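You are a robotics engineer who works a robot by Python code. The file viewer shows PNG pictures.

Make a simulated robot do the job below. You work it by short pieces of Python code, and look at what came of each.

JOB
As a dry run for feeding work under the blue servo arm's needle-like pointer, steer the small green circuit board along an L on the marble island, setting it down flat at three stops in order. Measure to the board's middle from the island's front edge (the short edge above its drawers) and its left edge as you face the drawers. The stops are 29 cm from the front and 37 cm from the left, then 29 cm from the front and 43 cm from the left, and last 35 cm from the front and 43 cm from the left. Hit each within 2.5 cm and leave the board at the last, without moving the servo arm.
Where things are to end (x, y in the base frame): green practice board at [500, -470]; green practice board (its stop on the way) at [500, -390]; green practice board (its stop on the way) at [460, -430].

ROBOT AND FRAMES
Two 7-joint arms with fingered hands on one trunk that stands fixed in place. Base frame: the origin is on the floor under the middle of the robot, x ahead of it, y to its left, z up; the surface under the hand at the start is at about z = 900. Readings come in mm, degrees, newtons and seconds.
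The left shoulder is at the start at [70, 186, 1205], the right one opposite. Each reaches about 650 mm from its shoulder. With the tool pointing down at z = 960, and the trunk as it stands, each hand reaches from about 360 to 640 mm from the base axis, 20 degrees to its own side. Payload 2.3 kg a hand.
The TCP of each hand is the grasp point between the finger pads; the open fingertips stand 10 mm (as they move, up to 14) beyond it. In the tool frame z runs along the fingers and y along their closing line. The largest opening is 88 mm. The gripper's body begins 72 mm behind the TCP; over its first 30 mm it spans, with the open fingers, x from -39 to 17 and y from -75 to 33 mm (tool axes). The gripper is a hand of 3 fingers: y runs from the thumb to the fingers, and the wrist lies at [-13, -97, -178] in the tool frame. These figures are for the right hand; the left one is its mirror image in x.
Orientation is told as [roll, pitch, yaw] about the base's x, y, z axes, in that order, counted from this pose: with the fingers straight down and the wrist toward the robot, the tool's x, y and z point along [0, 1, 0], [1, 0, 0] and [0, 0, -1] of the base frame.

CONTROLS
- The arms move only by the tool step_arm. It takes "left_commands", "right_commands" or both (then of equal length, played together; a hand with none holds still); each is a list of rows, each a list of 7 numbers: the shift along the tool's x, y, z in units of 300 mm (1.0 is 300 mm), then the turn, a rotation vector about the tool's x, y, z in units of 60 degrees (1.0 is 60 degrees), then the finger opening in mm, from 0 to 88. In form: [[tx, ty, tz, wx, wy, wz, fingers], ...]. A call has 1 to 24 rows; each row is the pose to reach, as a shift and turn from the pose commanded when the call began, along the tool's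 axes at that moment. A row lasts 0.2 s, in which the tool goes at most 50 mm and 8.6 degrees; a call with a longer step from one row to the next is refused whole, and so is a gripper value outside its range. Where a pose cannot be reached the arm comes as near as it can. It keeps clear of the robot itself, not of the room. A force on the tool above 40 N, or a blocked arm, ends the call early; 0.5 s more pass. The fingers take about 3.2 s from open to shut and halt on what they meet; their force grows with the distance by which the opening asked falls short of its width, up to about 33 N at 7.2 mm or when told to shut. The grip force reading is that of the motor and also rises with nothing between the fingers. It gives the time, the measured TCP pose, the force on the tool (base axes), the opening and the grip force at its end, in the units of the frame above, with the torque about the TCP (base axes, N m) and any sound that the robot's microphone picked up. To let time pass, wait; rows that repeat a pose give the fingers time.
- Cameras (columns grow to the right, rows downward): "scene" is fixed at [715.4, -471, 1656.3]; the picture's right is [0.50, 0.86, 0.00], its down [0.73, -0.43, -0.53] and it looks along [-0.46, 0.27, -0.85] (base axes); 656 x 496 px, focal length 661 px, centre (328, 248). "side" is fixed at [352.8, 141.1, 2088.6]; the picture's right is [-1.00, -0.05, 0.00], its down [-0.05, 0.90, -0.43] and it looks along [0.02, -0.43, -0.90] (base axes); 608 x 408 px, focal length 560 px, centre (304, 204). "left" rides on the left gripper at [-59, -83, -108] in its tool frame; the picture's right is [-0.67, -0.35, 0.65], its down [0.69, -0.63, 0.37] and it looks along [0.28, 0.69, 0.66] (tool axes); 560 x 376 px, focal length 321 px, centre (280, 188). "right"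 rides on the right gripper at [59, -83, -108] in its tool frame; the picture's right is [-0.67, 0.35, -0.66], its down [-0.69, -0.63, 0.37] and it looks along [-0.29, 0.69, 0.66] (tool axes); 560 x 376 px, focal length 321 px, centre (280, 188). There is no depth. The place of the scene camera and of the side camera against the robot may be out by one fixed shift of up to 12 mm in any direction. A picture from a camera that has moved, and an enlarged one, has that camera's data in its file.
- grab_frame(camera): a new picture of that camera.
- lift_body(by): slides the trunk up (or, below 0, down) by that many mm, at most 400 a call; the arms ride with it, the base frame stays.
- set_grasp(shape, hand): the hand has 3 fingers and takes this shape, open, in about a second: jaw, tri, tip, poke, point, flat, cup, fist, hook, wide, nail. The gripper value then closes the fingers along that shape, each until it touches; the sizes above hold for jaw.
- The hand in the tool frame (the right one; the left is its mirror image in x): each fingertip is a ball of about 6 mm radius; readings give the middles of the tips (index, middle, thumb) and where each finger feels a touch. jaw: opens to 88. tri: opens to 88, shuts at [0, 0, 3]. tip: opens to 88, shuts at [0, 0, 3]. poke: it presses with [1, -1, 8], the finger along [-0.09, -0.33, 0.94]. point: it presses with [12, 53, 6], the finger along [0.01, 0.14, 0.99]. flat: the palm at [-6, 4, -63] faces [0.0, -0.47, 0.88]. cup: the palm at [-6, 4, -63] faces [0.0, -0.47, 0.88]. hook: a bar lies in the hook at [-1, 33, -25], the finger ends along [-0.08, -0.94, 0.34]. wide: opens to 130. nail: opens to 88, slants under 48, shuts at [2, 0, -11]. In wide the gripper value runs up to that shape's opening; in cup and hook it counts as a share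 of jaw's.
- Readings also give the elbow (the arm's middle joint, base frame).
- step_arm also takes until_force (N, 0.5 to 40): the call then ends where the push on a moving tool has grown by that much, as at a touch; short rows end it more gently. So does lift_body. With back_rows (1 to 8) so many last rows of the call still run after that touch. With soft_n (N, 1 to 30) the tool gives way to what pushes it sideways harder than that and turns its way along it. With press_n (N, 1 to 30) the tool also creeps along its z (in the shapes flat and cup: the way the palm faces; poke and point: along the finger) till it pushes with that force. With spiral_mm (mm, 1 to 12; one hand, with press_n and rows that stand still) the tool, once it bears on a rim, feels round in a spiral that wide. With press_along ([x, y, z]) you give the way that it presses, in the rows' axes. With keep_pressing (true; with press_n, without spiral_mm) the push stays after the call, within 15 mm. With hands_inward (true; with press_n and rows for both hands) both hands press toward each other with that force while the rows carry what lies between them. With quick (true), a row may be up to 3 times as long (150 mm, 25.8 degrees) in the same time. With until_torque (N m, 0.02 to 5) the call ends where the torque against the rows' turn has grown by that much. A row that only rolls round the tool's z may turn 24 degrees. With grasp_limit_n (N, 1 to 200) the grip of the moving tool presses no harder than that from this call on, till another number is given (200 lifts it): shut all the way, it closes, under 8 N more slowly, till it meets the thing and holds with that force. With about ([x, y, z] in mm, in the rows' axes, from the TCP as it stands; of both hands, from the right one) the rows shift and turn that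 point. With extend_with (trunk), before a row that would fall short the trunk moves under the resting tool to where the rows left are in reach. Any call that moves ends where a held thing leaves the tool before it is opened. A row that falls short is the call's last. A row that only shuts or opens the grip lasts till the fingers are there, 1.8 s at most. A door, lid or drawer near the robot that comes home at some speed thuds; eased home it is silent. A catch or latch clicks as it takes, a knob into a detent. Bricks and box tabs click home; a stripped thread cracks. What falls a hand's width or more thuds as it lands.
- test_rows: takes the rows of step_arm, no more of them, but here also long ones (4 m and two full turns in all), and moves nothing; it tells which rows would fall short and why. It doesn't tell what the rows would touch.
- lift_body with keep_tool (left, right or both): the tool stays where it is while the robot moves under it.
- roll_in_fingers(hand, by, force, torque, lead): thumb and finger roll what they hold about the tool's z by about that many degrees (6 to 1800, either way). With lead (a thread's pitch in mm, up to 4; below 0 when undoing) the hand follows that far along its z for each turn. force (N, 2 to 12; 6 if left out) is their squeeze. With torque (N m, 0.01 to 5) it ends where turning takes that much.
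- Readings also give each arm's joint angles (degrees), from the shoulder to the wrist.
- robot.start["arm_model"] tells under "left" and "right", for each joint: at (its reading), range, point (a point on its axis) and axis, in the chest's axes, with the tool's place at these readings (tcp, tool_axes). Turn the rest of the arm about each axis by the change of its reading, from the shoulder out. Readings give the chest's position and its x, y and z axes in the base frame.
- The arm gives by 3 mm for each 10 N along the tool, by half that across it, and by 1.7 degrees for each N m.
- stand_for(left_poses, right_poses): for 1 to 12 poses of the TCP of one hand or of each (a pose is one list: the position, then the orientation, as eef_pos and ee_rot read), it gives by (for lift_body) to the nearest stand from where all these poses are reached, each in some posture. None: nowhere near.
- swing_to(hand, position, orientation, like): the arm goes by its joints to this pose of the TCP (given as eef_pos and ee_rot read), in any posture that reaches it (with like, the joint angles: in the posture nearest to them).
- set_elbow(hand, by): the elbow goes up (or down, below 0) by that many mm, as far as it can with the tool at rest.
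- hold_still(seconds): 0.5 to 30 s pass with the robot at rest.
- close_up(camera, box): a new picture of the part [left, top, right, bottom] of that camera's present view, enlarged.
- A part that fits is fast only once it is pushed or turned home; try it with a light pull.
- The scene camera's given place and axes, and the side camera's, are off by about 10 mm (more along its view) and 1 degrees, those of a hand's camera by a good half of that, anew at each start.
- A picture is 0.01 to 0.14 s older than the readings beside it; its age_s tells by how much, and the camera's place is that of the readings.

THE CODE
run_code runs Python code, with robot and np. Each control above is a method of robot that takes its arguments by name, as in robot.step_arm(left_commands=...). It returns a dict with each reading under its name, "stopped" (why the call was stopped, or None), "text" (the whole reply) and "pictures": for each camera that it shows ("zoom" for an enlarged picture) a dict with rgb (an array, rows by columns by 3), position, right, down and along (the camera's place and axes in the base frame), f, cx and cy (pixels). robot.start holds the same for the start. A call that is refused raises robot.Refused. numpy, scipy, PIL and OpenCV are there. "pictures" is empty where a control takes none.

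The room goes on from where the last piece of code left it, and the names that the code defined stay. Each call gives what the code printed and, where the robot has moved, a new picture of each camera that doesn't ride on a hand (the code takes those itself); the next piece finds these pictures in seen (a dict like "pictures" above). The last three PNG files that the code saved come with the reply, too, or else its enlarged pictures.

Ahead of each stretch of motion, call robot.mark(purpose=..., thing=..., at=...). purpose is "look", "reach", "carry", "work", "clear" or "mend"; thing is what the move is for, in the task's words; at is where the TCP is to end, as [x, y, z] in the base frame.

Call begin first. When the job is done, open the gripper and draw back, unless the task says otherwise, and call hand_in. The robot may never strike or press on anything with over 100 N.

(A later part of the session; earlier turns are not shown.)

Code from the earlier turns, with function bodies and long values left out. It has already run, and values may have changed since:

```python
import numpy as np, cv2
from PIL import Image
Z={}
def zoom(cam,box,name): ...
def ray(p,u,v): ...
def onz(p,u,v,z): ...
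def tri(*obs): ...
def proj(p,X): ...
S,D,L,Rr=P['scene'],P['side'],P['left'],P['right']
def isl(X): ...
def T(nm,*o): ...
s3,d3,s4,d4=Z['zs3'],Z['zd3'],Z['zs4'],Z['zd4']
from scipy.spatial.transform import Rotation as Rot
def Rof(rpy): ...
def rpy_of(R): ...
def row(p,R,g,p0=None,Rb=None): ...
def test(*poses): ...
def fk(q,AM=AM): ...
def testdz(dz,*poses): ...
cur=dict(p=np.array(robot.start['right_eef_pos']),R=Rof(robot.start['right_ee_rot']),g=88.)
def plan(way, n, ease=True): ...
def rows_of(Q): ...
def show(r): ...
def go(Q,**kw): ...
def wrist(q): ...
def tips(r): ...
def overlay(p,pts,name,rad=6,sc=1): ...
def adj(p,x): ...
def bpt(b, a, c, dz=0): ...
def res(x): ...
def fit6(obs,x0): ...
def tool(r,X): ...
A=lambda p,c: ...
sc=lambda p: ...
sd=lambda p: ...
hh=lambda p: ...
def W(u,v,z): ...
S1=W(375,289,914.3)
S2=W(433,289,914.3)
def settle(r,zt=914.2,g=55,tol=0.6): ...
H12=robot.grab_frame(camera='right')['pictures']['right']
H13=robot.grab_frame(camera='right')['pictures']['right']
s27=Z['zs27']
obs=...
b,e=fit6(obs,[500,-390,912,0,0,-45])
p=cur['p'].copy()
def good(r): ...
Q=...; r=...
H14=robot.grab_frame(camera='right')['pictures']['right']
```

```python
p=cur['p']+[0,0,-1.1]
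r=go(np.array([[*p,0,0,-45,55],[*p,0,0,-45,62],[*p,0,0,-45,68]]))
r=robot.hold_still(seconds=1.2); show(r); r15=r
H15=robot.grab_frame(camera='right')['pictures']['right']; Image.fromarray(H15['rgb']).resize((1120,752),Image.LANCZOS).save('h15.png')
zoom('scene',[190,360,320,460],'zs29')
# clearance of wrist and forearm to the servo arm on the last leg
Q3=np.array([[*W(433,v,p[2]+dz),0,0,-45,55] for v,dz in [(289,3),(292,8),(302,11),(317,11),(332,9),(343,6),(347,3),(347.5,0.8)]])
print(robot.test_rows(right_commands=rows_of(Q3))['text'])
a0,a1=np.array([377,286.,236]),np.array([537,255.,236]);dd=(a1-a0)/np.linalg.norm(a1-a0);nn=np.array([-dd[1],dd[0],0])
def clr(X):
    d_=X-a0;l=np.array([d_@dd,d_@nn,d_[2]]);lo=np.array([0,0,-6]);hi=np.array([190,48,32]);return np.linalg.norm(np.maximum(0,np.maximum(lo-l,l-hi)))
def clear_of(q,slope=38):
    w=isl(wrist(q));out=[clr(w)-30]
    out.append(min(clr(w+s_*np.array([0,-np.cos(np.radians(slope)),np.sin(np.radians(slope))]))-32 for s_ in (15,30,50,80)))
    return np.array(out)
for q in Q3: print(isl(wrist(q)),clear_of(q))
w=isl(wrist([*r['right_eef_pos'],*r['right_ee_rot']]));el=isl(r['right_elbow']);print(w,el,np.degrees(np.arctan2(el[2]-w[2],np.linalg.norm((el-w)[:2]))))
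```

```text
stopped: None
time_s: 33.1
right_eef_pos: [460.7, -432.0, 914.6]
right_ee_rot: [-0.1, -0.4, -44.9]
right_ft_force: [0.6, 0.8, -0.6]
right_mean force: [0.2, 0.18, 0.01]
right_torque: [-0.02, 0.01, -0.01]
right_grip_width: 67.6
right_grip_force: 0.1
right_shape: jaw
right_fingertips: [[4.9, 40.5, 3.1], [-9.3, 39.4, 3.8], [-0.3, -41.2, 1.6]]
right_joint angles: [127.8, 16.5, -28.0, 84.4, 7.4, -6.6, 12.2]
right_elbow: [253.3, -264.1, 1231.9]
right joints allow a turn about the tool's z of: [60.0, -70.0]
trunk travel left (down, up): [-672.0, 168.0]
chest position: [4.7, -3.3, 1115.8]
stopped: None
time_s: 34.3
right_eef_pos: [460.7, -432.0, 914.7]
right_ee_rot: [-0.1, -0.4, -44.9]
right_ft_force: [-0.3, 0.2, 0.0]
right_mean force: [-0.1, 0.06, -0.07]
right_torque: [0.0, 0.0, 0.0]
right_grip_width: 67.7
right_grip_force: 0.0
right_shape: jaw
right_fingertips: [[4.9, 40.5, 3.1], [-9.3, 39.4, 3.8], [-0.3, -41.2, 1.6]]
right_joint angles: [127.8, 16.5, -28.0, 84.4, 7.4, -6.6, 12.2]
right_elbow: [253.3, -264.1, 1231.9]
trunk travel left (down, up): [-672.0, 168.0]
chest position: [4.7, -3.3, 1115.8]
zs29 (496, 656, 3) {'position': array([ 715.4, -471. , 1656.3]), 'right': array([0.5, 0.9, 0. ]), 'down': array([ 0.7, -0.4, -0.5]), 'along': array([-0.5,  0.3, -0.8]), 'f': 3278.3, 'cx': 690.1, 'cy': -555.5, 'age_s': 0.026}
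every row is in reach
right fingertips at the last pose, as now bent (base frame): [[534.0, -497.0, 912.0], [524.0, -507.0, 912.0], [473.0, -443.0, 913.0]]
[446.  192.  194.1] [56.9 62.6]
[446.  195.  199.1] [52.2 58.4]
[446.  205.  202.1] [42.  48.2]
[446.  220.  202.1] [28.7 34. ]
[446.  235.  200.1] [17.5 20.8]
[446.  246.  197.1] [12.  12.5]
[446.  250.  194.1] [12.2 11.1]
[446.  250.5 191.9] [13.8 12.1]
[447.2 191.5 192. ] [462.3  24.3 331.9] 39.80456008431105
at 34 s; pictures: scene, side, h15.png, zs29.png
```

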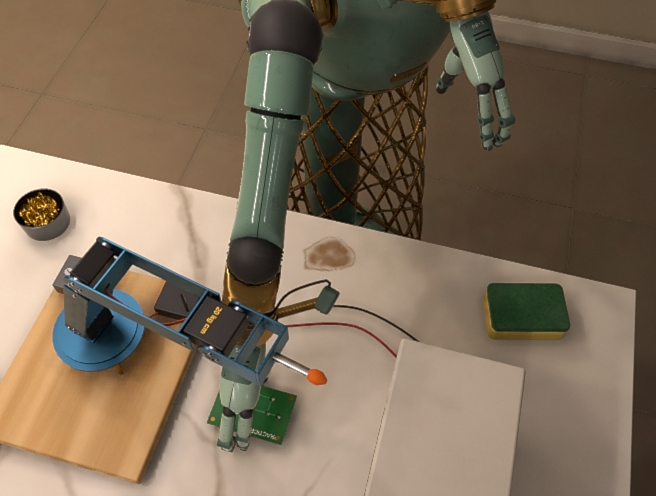

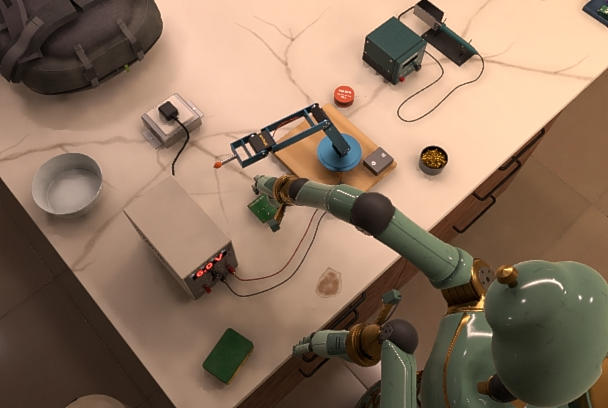

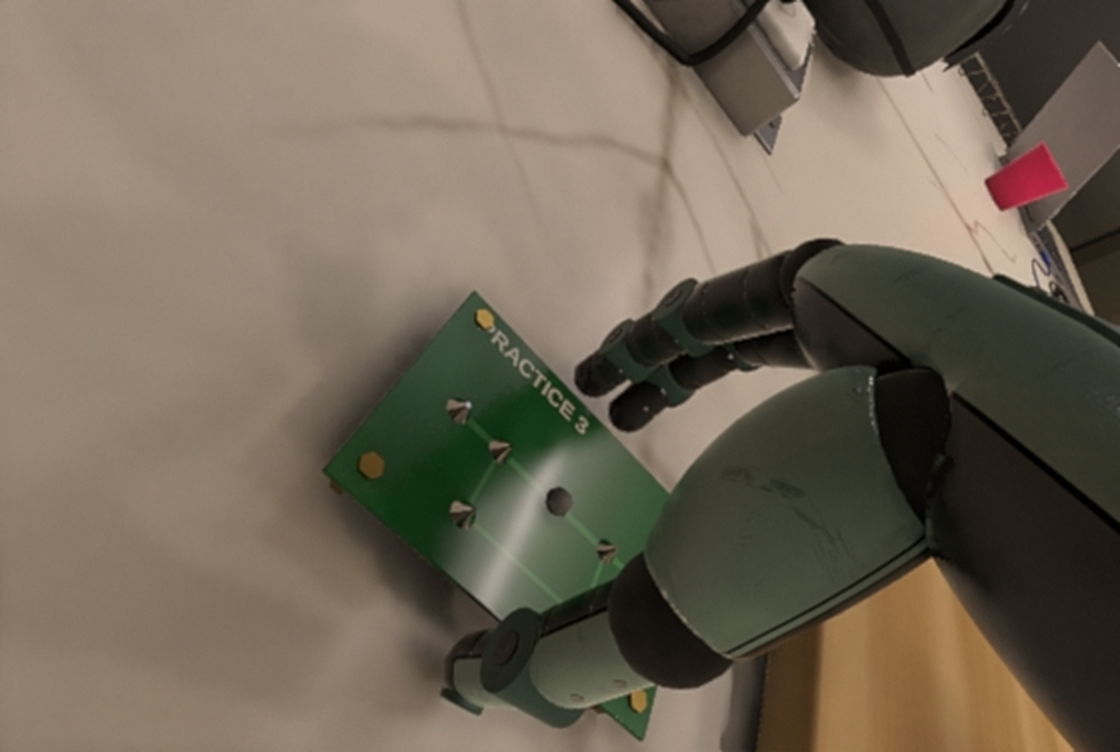

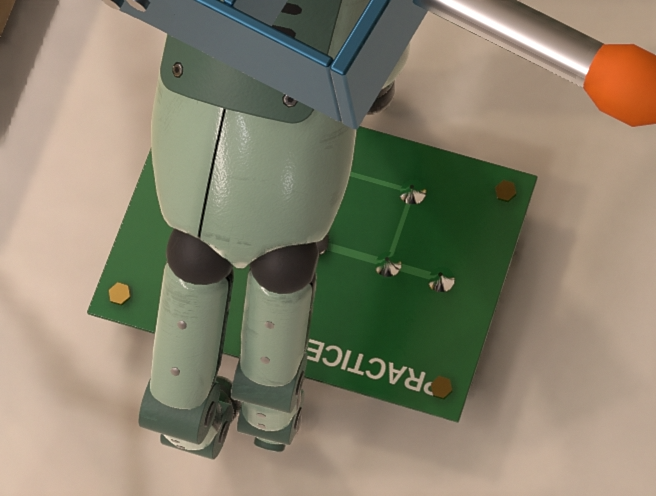

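```python
s29=Z['zs29']
obs=[(H15,'h',ac,np.array(uv)/2,.7) for ac,uv in [((45,30),(474,290)),((45,-30),(322,470)),((-45,-30),(641,741))]]+[(s29,'sc',ac,uv,4) for ac,uv in [((45,30),(459,421)),((45,-30),(537,176)),((-45,30),(86,314))]]
b,e=fit6(obs,[460,-430,912,0,0,-45]);print('stop 2',b,isl(b[:3])-[2,-2.5,0],e)
S3=W(432,346,914.3)
robot.mark(purpose='carry',thing='green circuit board',at=list(map(float,S3)))
p=cur['p'].copy()
r=go(np.array([[*p,0,0,-45,55]]*2),grasp_limit_n=4)
if good(r):
    Q=np.array([[*W(u,v,p[2]+dz),0,0,-45,55] for u,v,dz in [(433,289,3),(433,292,8),(432.8,301,10),(432.5,314,10),(432.3,327,8.5),(432.1,337,6.5),(432,343,4),(432,345.5,1.8),(432,346,0.3)]])
    t=robot.test_rows(right_commands=rows_of(Q)); print(t['text'])
    if 'every row is in reach' in t['text']: r=go(Q)
r16=r
H16=robot.grab_frame(camera='right')['pictures']['right']; Image.fromarray(H16['rgb']).resize((1120,752),Image.LANCZOS).save('h16.png')
zoom('scene',[150,250,390,496],'zs30');zoom('side',[200,100,360,250],'zd30')
```

```text
stop 2 [ 459.9 -428.7  912.1    0.1   -0.2  -45.2] [430.6 289.4  12.1] [-0.6 -0.1 -0.2 -0.4 -0.2 -0.6 -1.4 -1.  -1.1 -0.9 -0.9 -1.1]
stopped: None
time_s: 35.3
right_eef_pos: [460.7, -432.0, 914.6]
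right_ee_rot: [0.0, -0.4, -45.1]
right_ft_force: [0.1, 0.3, -0.4]
right_mean force: [0.11, 0.07, -0.11]
right_torque: [0.04, -0.02, 0.0]
right_grip_width: 56.1
right_grip_force: 4.3
right_shape: jaw
right_fingertips: [[5.2, 34.7, 3.4], [-9.1, 34.1, 2.8], [0.3, -35.0, 1.5]]
right_touch: [[4.7, 30.3, 2.7], [-8.7, 29.6, 2.5], [-0.3, -30.8, 2.6]]
right_joint angles: [127.8, 16.5, -28.0, 84.4, 7.4, -6.6, 12.2]
right_elbow: [253.3, -264.1, 1231.9]
right joints allow a turn about the tool's z of: [60.0, -70.0]
trunk travel left (down, up): [-672.0, 168.0]
chest position: [4.7, -3.3, 1115.8]
every row is in reach
right fingertips at the last pose, as now bent (base frame): [[529.0, -491.0, 911.0], [519.0, -501.0, 911.0], [477.0, -445.0, 912.0]]
stopped: None
time_s: 37.6
right_eef_pos: [502.6, -471.1, 914.8]
right_ee_rot: [-0.2, -0.2, -45.0]
right_ft_force: [-0.5, 0.6, 0.6]
right_torque: [0.0, 0.0, -0.02]
right_grip_width: 57.2
right_grip_force: 4.3
right_shape: jaw
right_fingertips: [[4.7, 34.0, 3.7], [-9.1, 34.1, 2.8], [1.1, -35.4, 3.2]]
right_touch: [[4.9, 30.1, 4.7], [-9.4, 29.6, 2.6], [0.6, -31.8, 2.9]]
right_joint angles: [114.2, 24.0, -25.3, 53.1, 7.5, -23.3, 11.9]
right_elbow: [265.3, -287.1, 1178.6]
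right joints allow a turn about the tool's z of: [30.0, -40.0]
trunk travel left (down, up): [-672.0, 168.0]
chest position: [5.0, -3.7, 1114.2]
zs30 (496, 656, 3) {'position': array([ 715.4, -471. , 1656.3]), 'right': array([0.5, 0.9, 0. ]), 'down': array([ 0.7, -0.4, -0.5]), 'along': array([-0.5,  0.3, -0.8]), 'f': 1332.6, 'cx': 444.9, 'cy': -4.0, 'age_s': 0.016}
zd30 (408, 608, 3) {'position': array([ 352.8,  141.1, 2088.6]), 'right': array([-1. , -0.1,  0. ]), 'down': array([-0. ,  0.9, -0.4]), 'along': array([ 0. , -0.4, -0.9]), 'f': 1524.5, 'cx': 369.3, 'cy': 282.9, 'age_s': 0.028}
at 38 s; pictures: scene, side, h16.png, zs30.png, zd30.png
```

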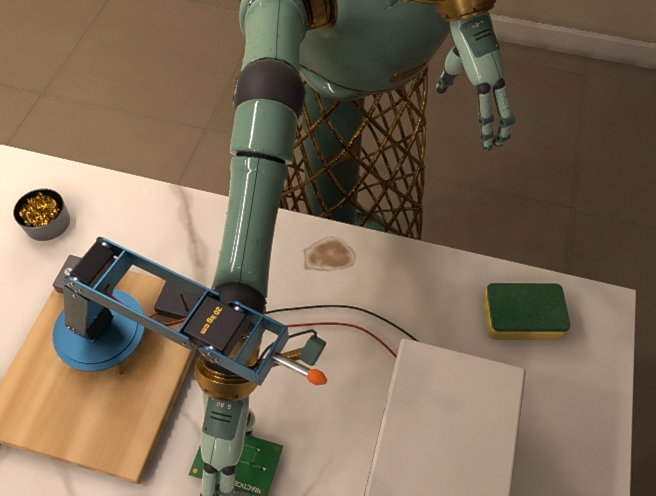

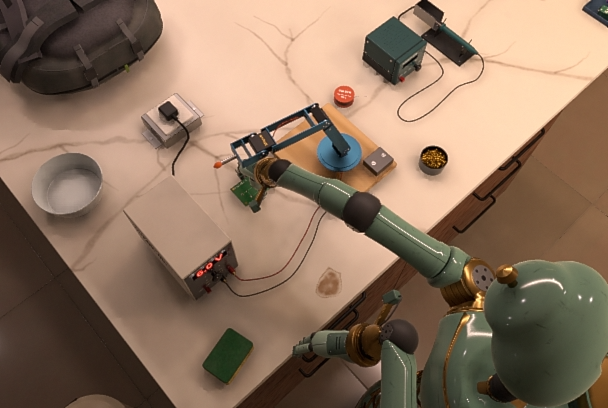

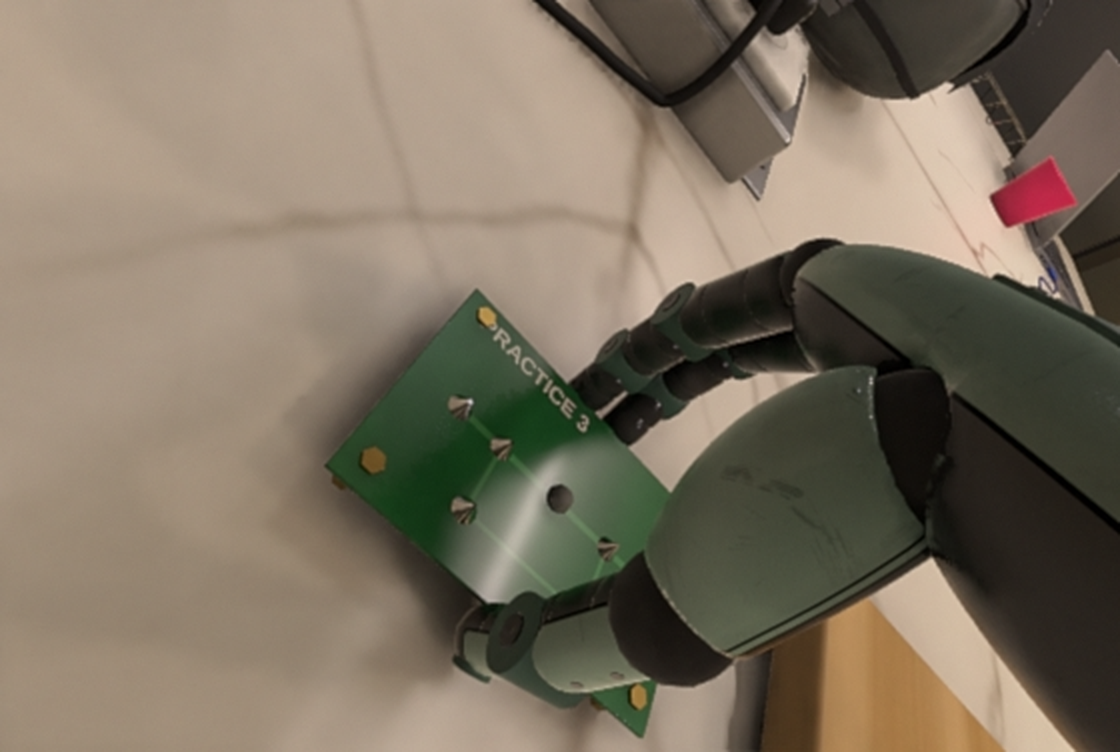

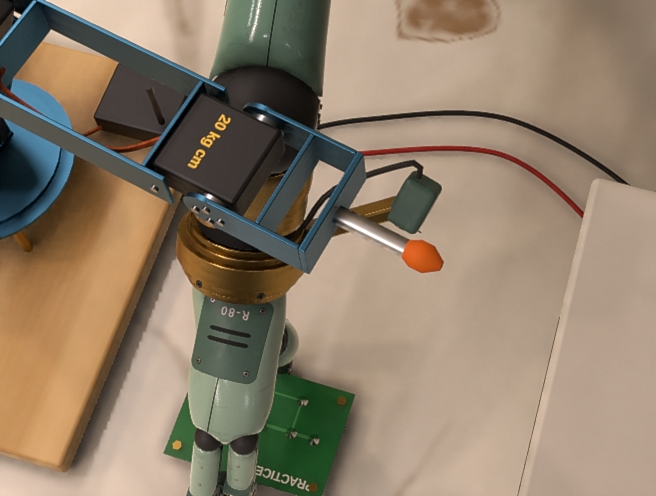

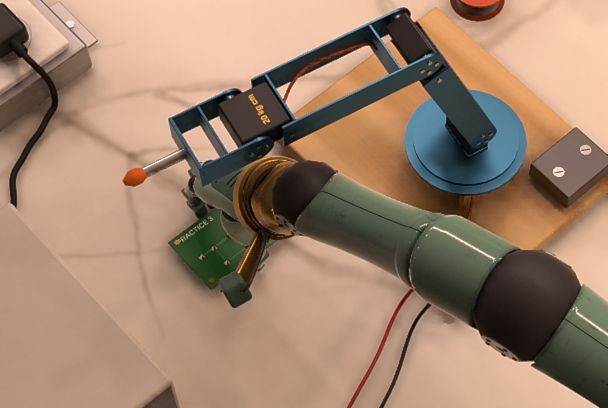

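```python
def tilt(th): return rpy_of(Rof([0,0,-45])@Rot.from_euler('x',-th,degrees=True).as_matrix())
p=cur['p']+[0,0,-0.6]
Qo=[[*p,0,0,-45,62],[*p,0,0,-45,78]]
way=[(432,346,919,4),(432,345,928,9),(432,339,939,13.5),(431,322,950,16.5),(430,297,960,18.5),(428,267,969,19.5),(426,238,977,20),(424,214,983,20),(423,199,987,20),(422,192,989,20)]
Q=np.array(Qo+[[*W(u,v,z),*tilt(th),84] for u,v,z,th in way])
for q in Q:
    R_=Rof(q[3:6]);print('wrist',isl(wrist(q)),clear_of(q),'finger',isl(q[:3]+R_@[0,45,3.5]),'thumb',isl(q[:3]+R_@[0,-45,3]))
t=robot.test_rows(right_commands=rows_of(Q)); print(t['text'])
if 'every row is in reach' in t['text'] and min(clear_of(q).min() for q in Q)>10:
    robot.mark(purpose='clear',thing='green circuit board',at=list(map(float,Q[-1][:3])))
    r=go(Q)
    H17=robot.grab_frame(camera='right')['pictures']['right']; Image.fromarray(H17['rgb']).resize((1120,752),Image.LANCZOS).save('h17.png')
    zoom('scene',[175,400,305,496],'zs31');zoom('side',[205,130,325,225],'zd31')
```

```text
wrist [445.  249.  190.8] [15.6 14.1] finger [432.  391.    9.3] thumb [432.  301.    9.8]
wrist [445.  249.  190.8] [15.6 14.1] finger [432.  391.    9.3] thumb [432.  301.    9.8]
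wrist [445.  236.8 189.8] [23.5 24.2] finger [432.  391.1  18.6] thumb [432.  301.3  12.9]
wrist [445.  221.3 188.6] [35.3 38. ] finger [432.  390.   31.6] thumb [432. 301.  18.]
wrist [445.  203.1 189.4] [49.5 53.9] finger [432.  383.6  46.1] thumb [432.  295.9  25.6]
wrist [444.  178.4 193.1] [69.9 76.1] finger [431.  366.1  59.4] thumb [431.  279.7  34.3]
wrist [443.  148.5 198. ] [ 96.5 103.9] finger [430.  340.8  71. ] thumb [430.  255.3  42.9]
wrist [441.  116.1 204.4] [126.7 135. ] finger [428.  310.6  80.7] thumb [428.  225.6  51.2]
wrist [439.   86.  211.1] [155.6 164.4] finger [426.  281.5  89.1] thumb [426.  196.7  58.8]
wrist [437.   62.  217.1] [178.9 188.2] finger [424.  257.5  95.1] thumb [424.  172.7  64.8]
wrist [436.   47.  221.1] [193.6 203. ] finger [423.  242.5  99.1] thumb [423.  157.7  68.8]
wrist [435.   40.  223.1] [200.6 210.1] finger [422.  235.5 101.1] thumb [422.  150.7  70.8]
every row is in reach
right fingertips at the last pose, as now bent (base frame): [[427.0, -374.0, 997.0], [417.0, -384.0, 998.0], [378.0, -331.0, 974.0]]
stopped: None
time_s: 41.4
right_eef_pos: [397.9, -353.5, 990.3]
right_ee_rot: [0.1, -20.1, -45.0]
right_ft_force: [-0.5, 0.0, -0.3]
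right_torque: [0.0, 0.0, 0.01]
right_grip_width: 83.7
right_grip_force: 0.1
right_shape: jaw
right_fingertips: [[5.4, 48.3, 3.7], [-9.5, 46.7, 3.2], [0.2, -48.8, 2.5]]
right_joint angles: [148.6, -11.0, -27.2, 133.0, 15.9, 28.7, 19.1]
right_elbow: [207.3, -152.3, 1295.5]
right joints allow a turn about the tool's z of: [0.0, -60.0]
trunk travel left (down, up): [-672.0, 168.0]
chest position: [5.6, -1.1, 1114.2]
zs31 (496, 656, 3) {'position': array([ 715.4, -471. , 1656.3]), 'right': array([0.5, 0.9, 0. ]), 'down': array([ 0.7, -0.4, -0.5]), 'along': array([-0.5,  0.3, -0.8]), 'f': 3335.2, 'cx': 772.1, 'cy': -755.4, 'age_s': 0.023}
zd31 (408, 608, 3) {'position': array([ 352.8,  141.1, 2088.6]), 'right': array([-1. , -0.1,  0. ]), 'down': array([-0. ,  0.9, -0.4]), 'along': array([ 0. , -0.4, -0.9]), 'f': 2407.1, 'cx': 471.5, 'cy': 317.8, 'age_s': 0.036}
at 41 s; pictures: scene, side, h17.png, zs31.png, zd31.png
```

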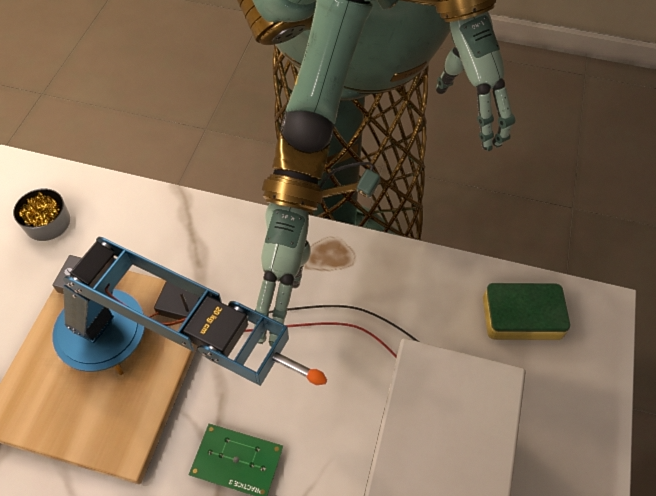

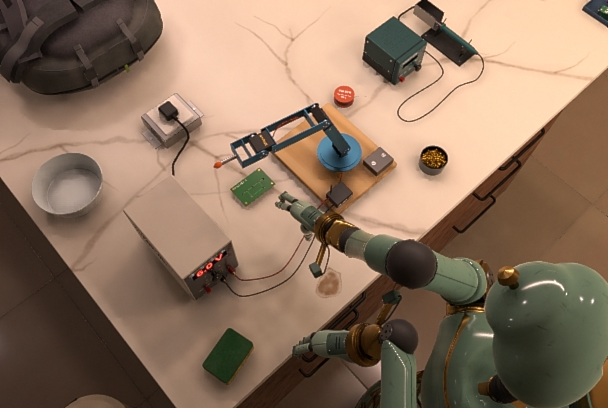

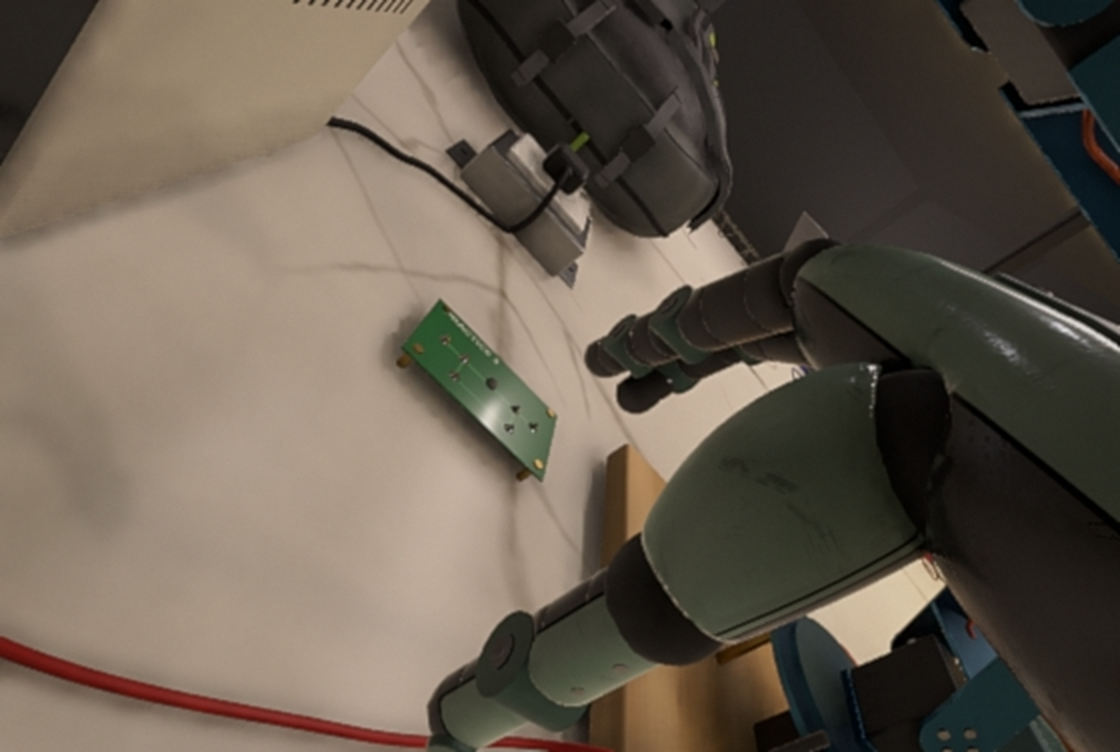

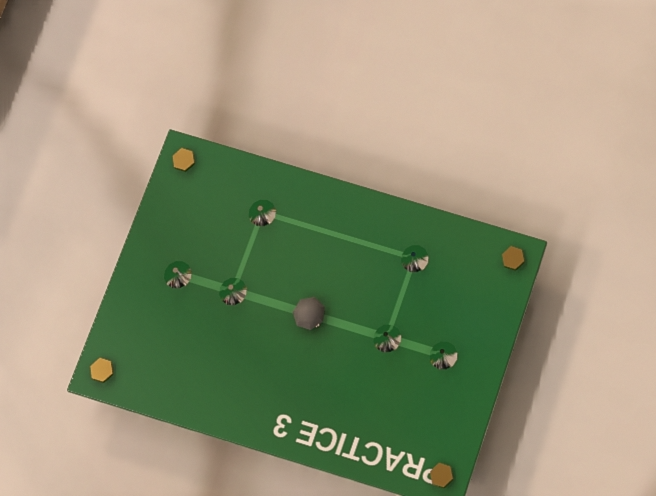

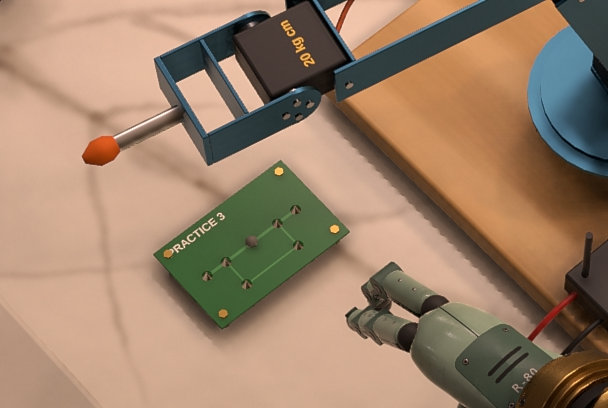

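```python
obs=[(Z['zs31'],'sc',ac,uv,3) for ac,uv in [((45,-30),(547,242)),((-45,30),(67,390)),((-45,-30),(170,129))]]+[(Z['zd31'],'sd',ac,uv,2) for ac,uv in [((45,30),(151,255)),((45,-30),(221,329)),((-45,30),(280,159)),((-45,-30),(351,230))]]+[(H17,'h',ac,np.array(uv)/2,1) for ac,uv in [((45,30),(441,298)),((45,-30),(401,349)),((-45,-30),(542,481))]]
b,e=fit6(obs,[500,-470,912,0,0,-45]);print('stop 3',b,isl(b[:3])-[2,-2.5,0])
n=zoom('scene',[170,280,340,400],'zs32')
def tipc(im):
    a=im.astype(int);m=(a[...,0]>150)&(a[...,2]<70)&(a[...,0]-a[...,1]>70);m[:330]=0;m[:,:480]=0;return np.argwhere(m).mean(0)
print('pointer px start/now',tipc(s3['rgb']),tipc(n['rgb']))
now=robot.grab_frame(camera='side')['pictures']['side']['rgb']
Image.fromarray(((now.astype(int)+D['rgb'])//2).astype(np.uint8)).resize((1216,816),Image.LANCZOS).save('blend.png')
```

```text
stop 3 [ 504.9 -468.8  911.6   -0.7   -1.1  -45.3] [427.2 349.5  11.6]
zs32 (496, 656, 3) {'position': array([ 715.4, -471. , 1656.3]), 'right': array([0.5, 0.9, 0. ]), 'down': array([ 0.7, -0.4, -0.5]), 'along': array([-0.5,  0.3, -0.8]), 'f': 2550.4, 'cx': 609.7, 'cy': -107.0, 'age_s': 0.023}
pointer px start/now [391.8 562.8] [391.4 563.1]
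at 41 s; pictures: zs32.png, blend.png
```

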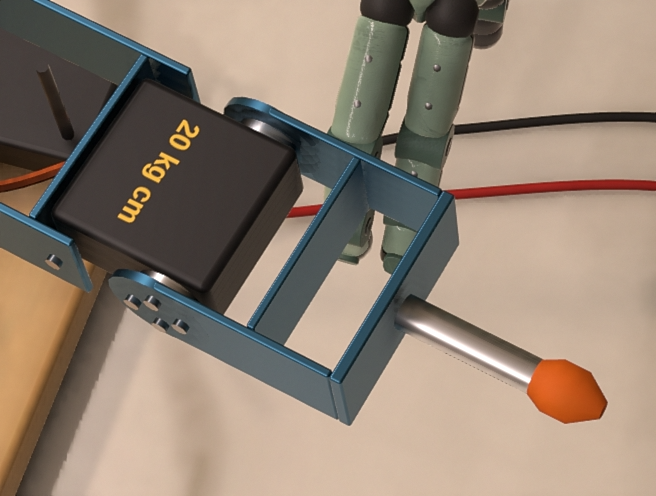

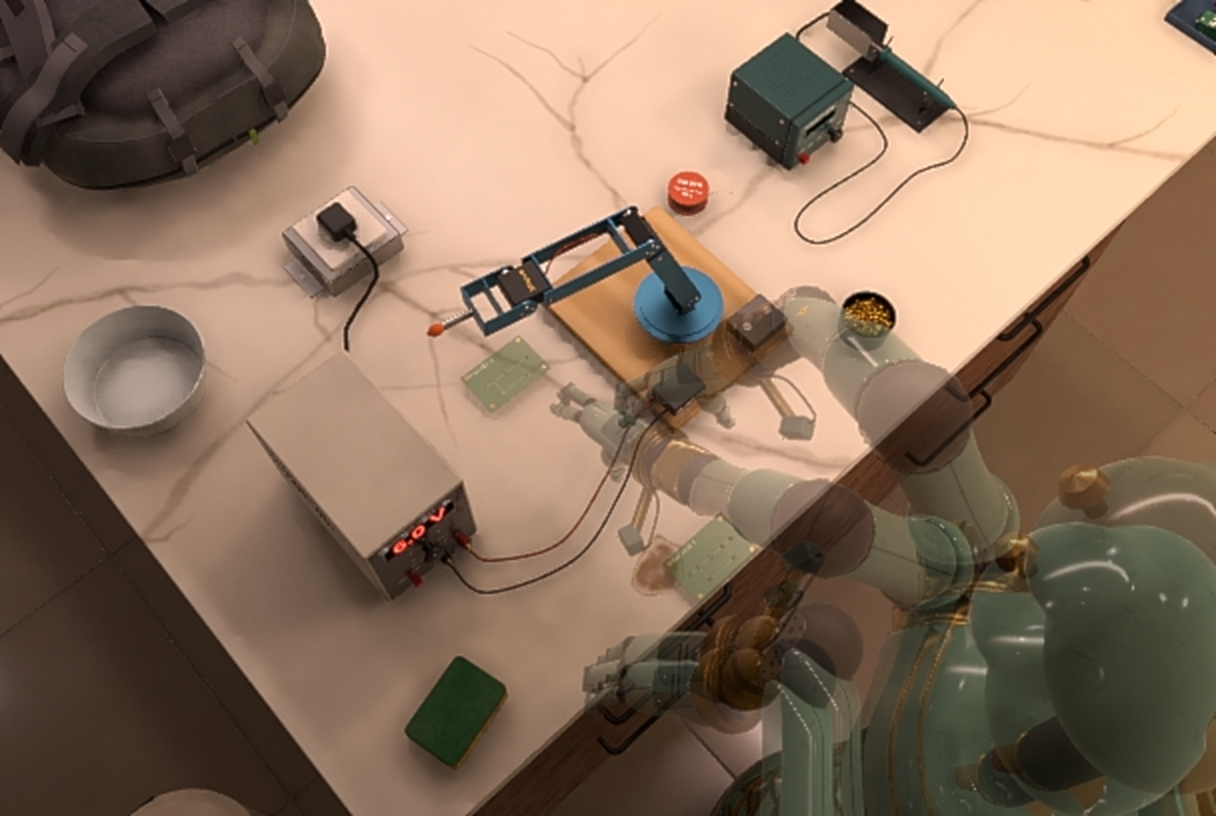

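Request:
hand_in()

```text
Handed in.
```

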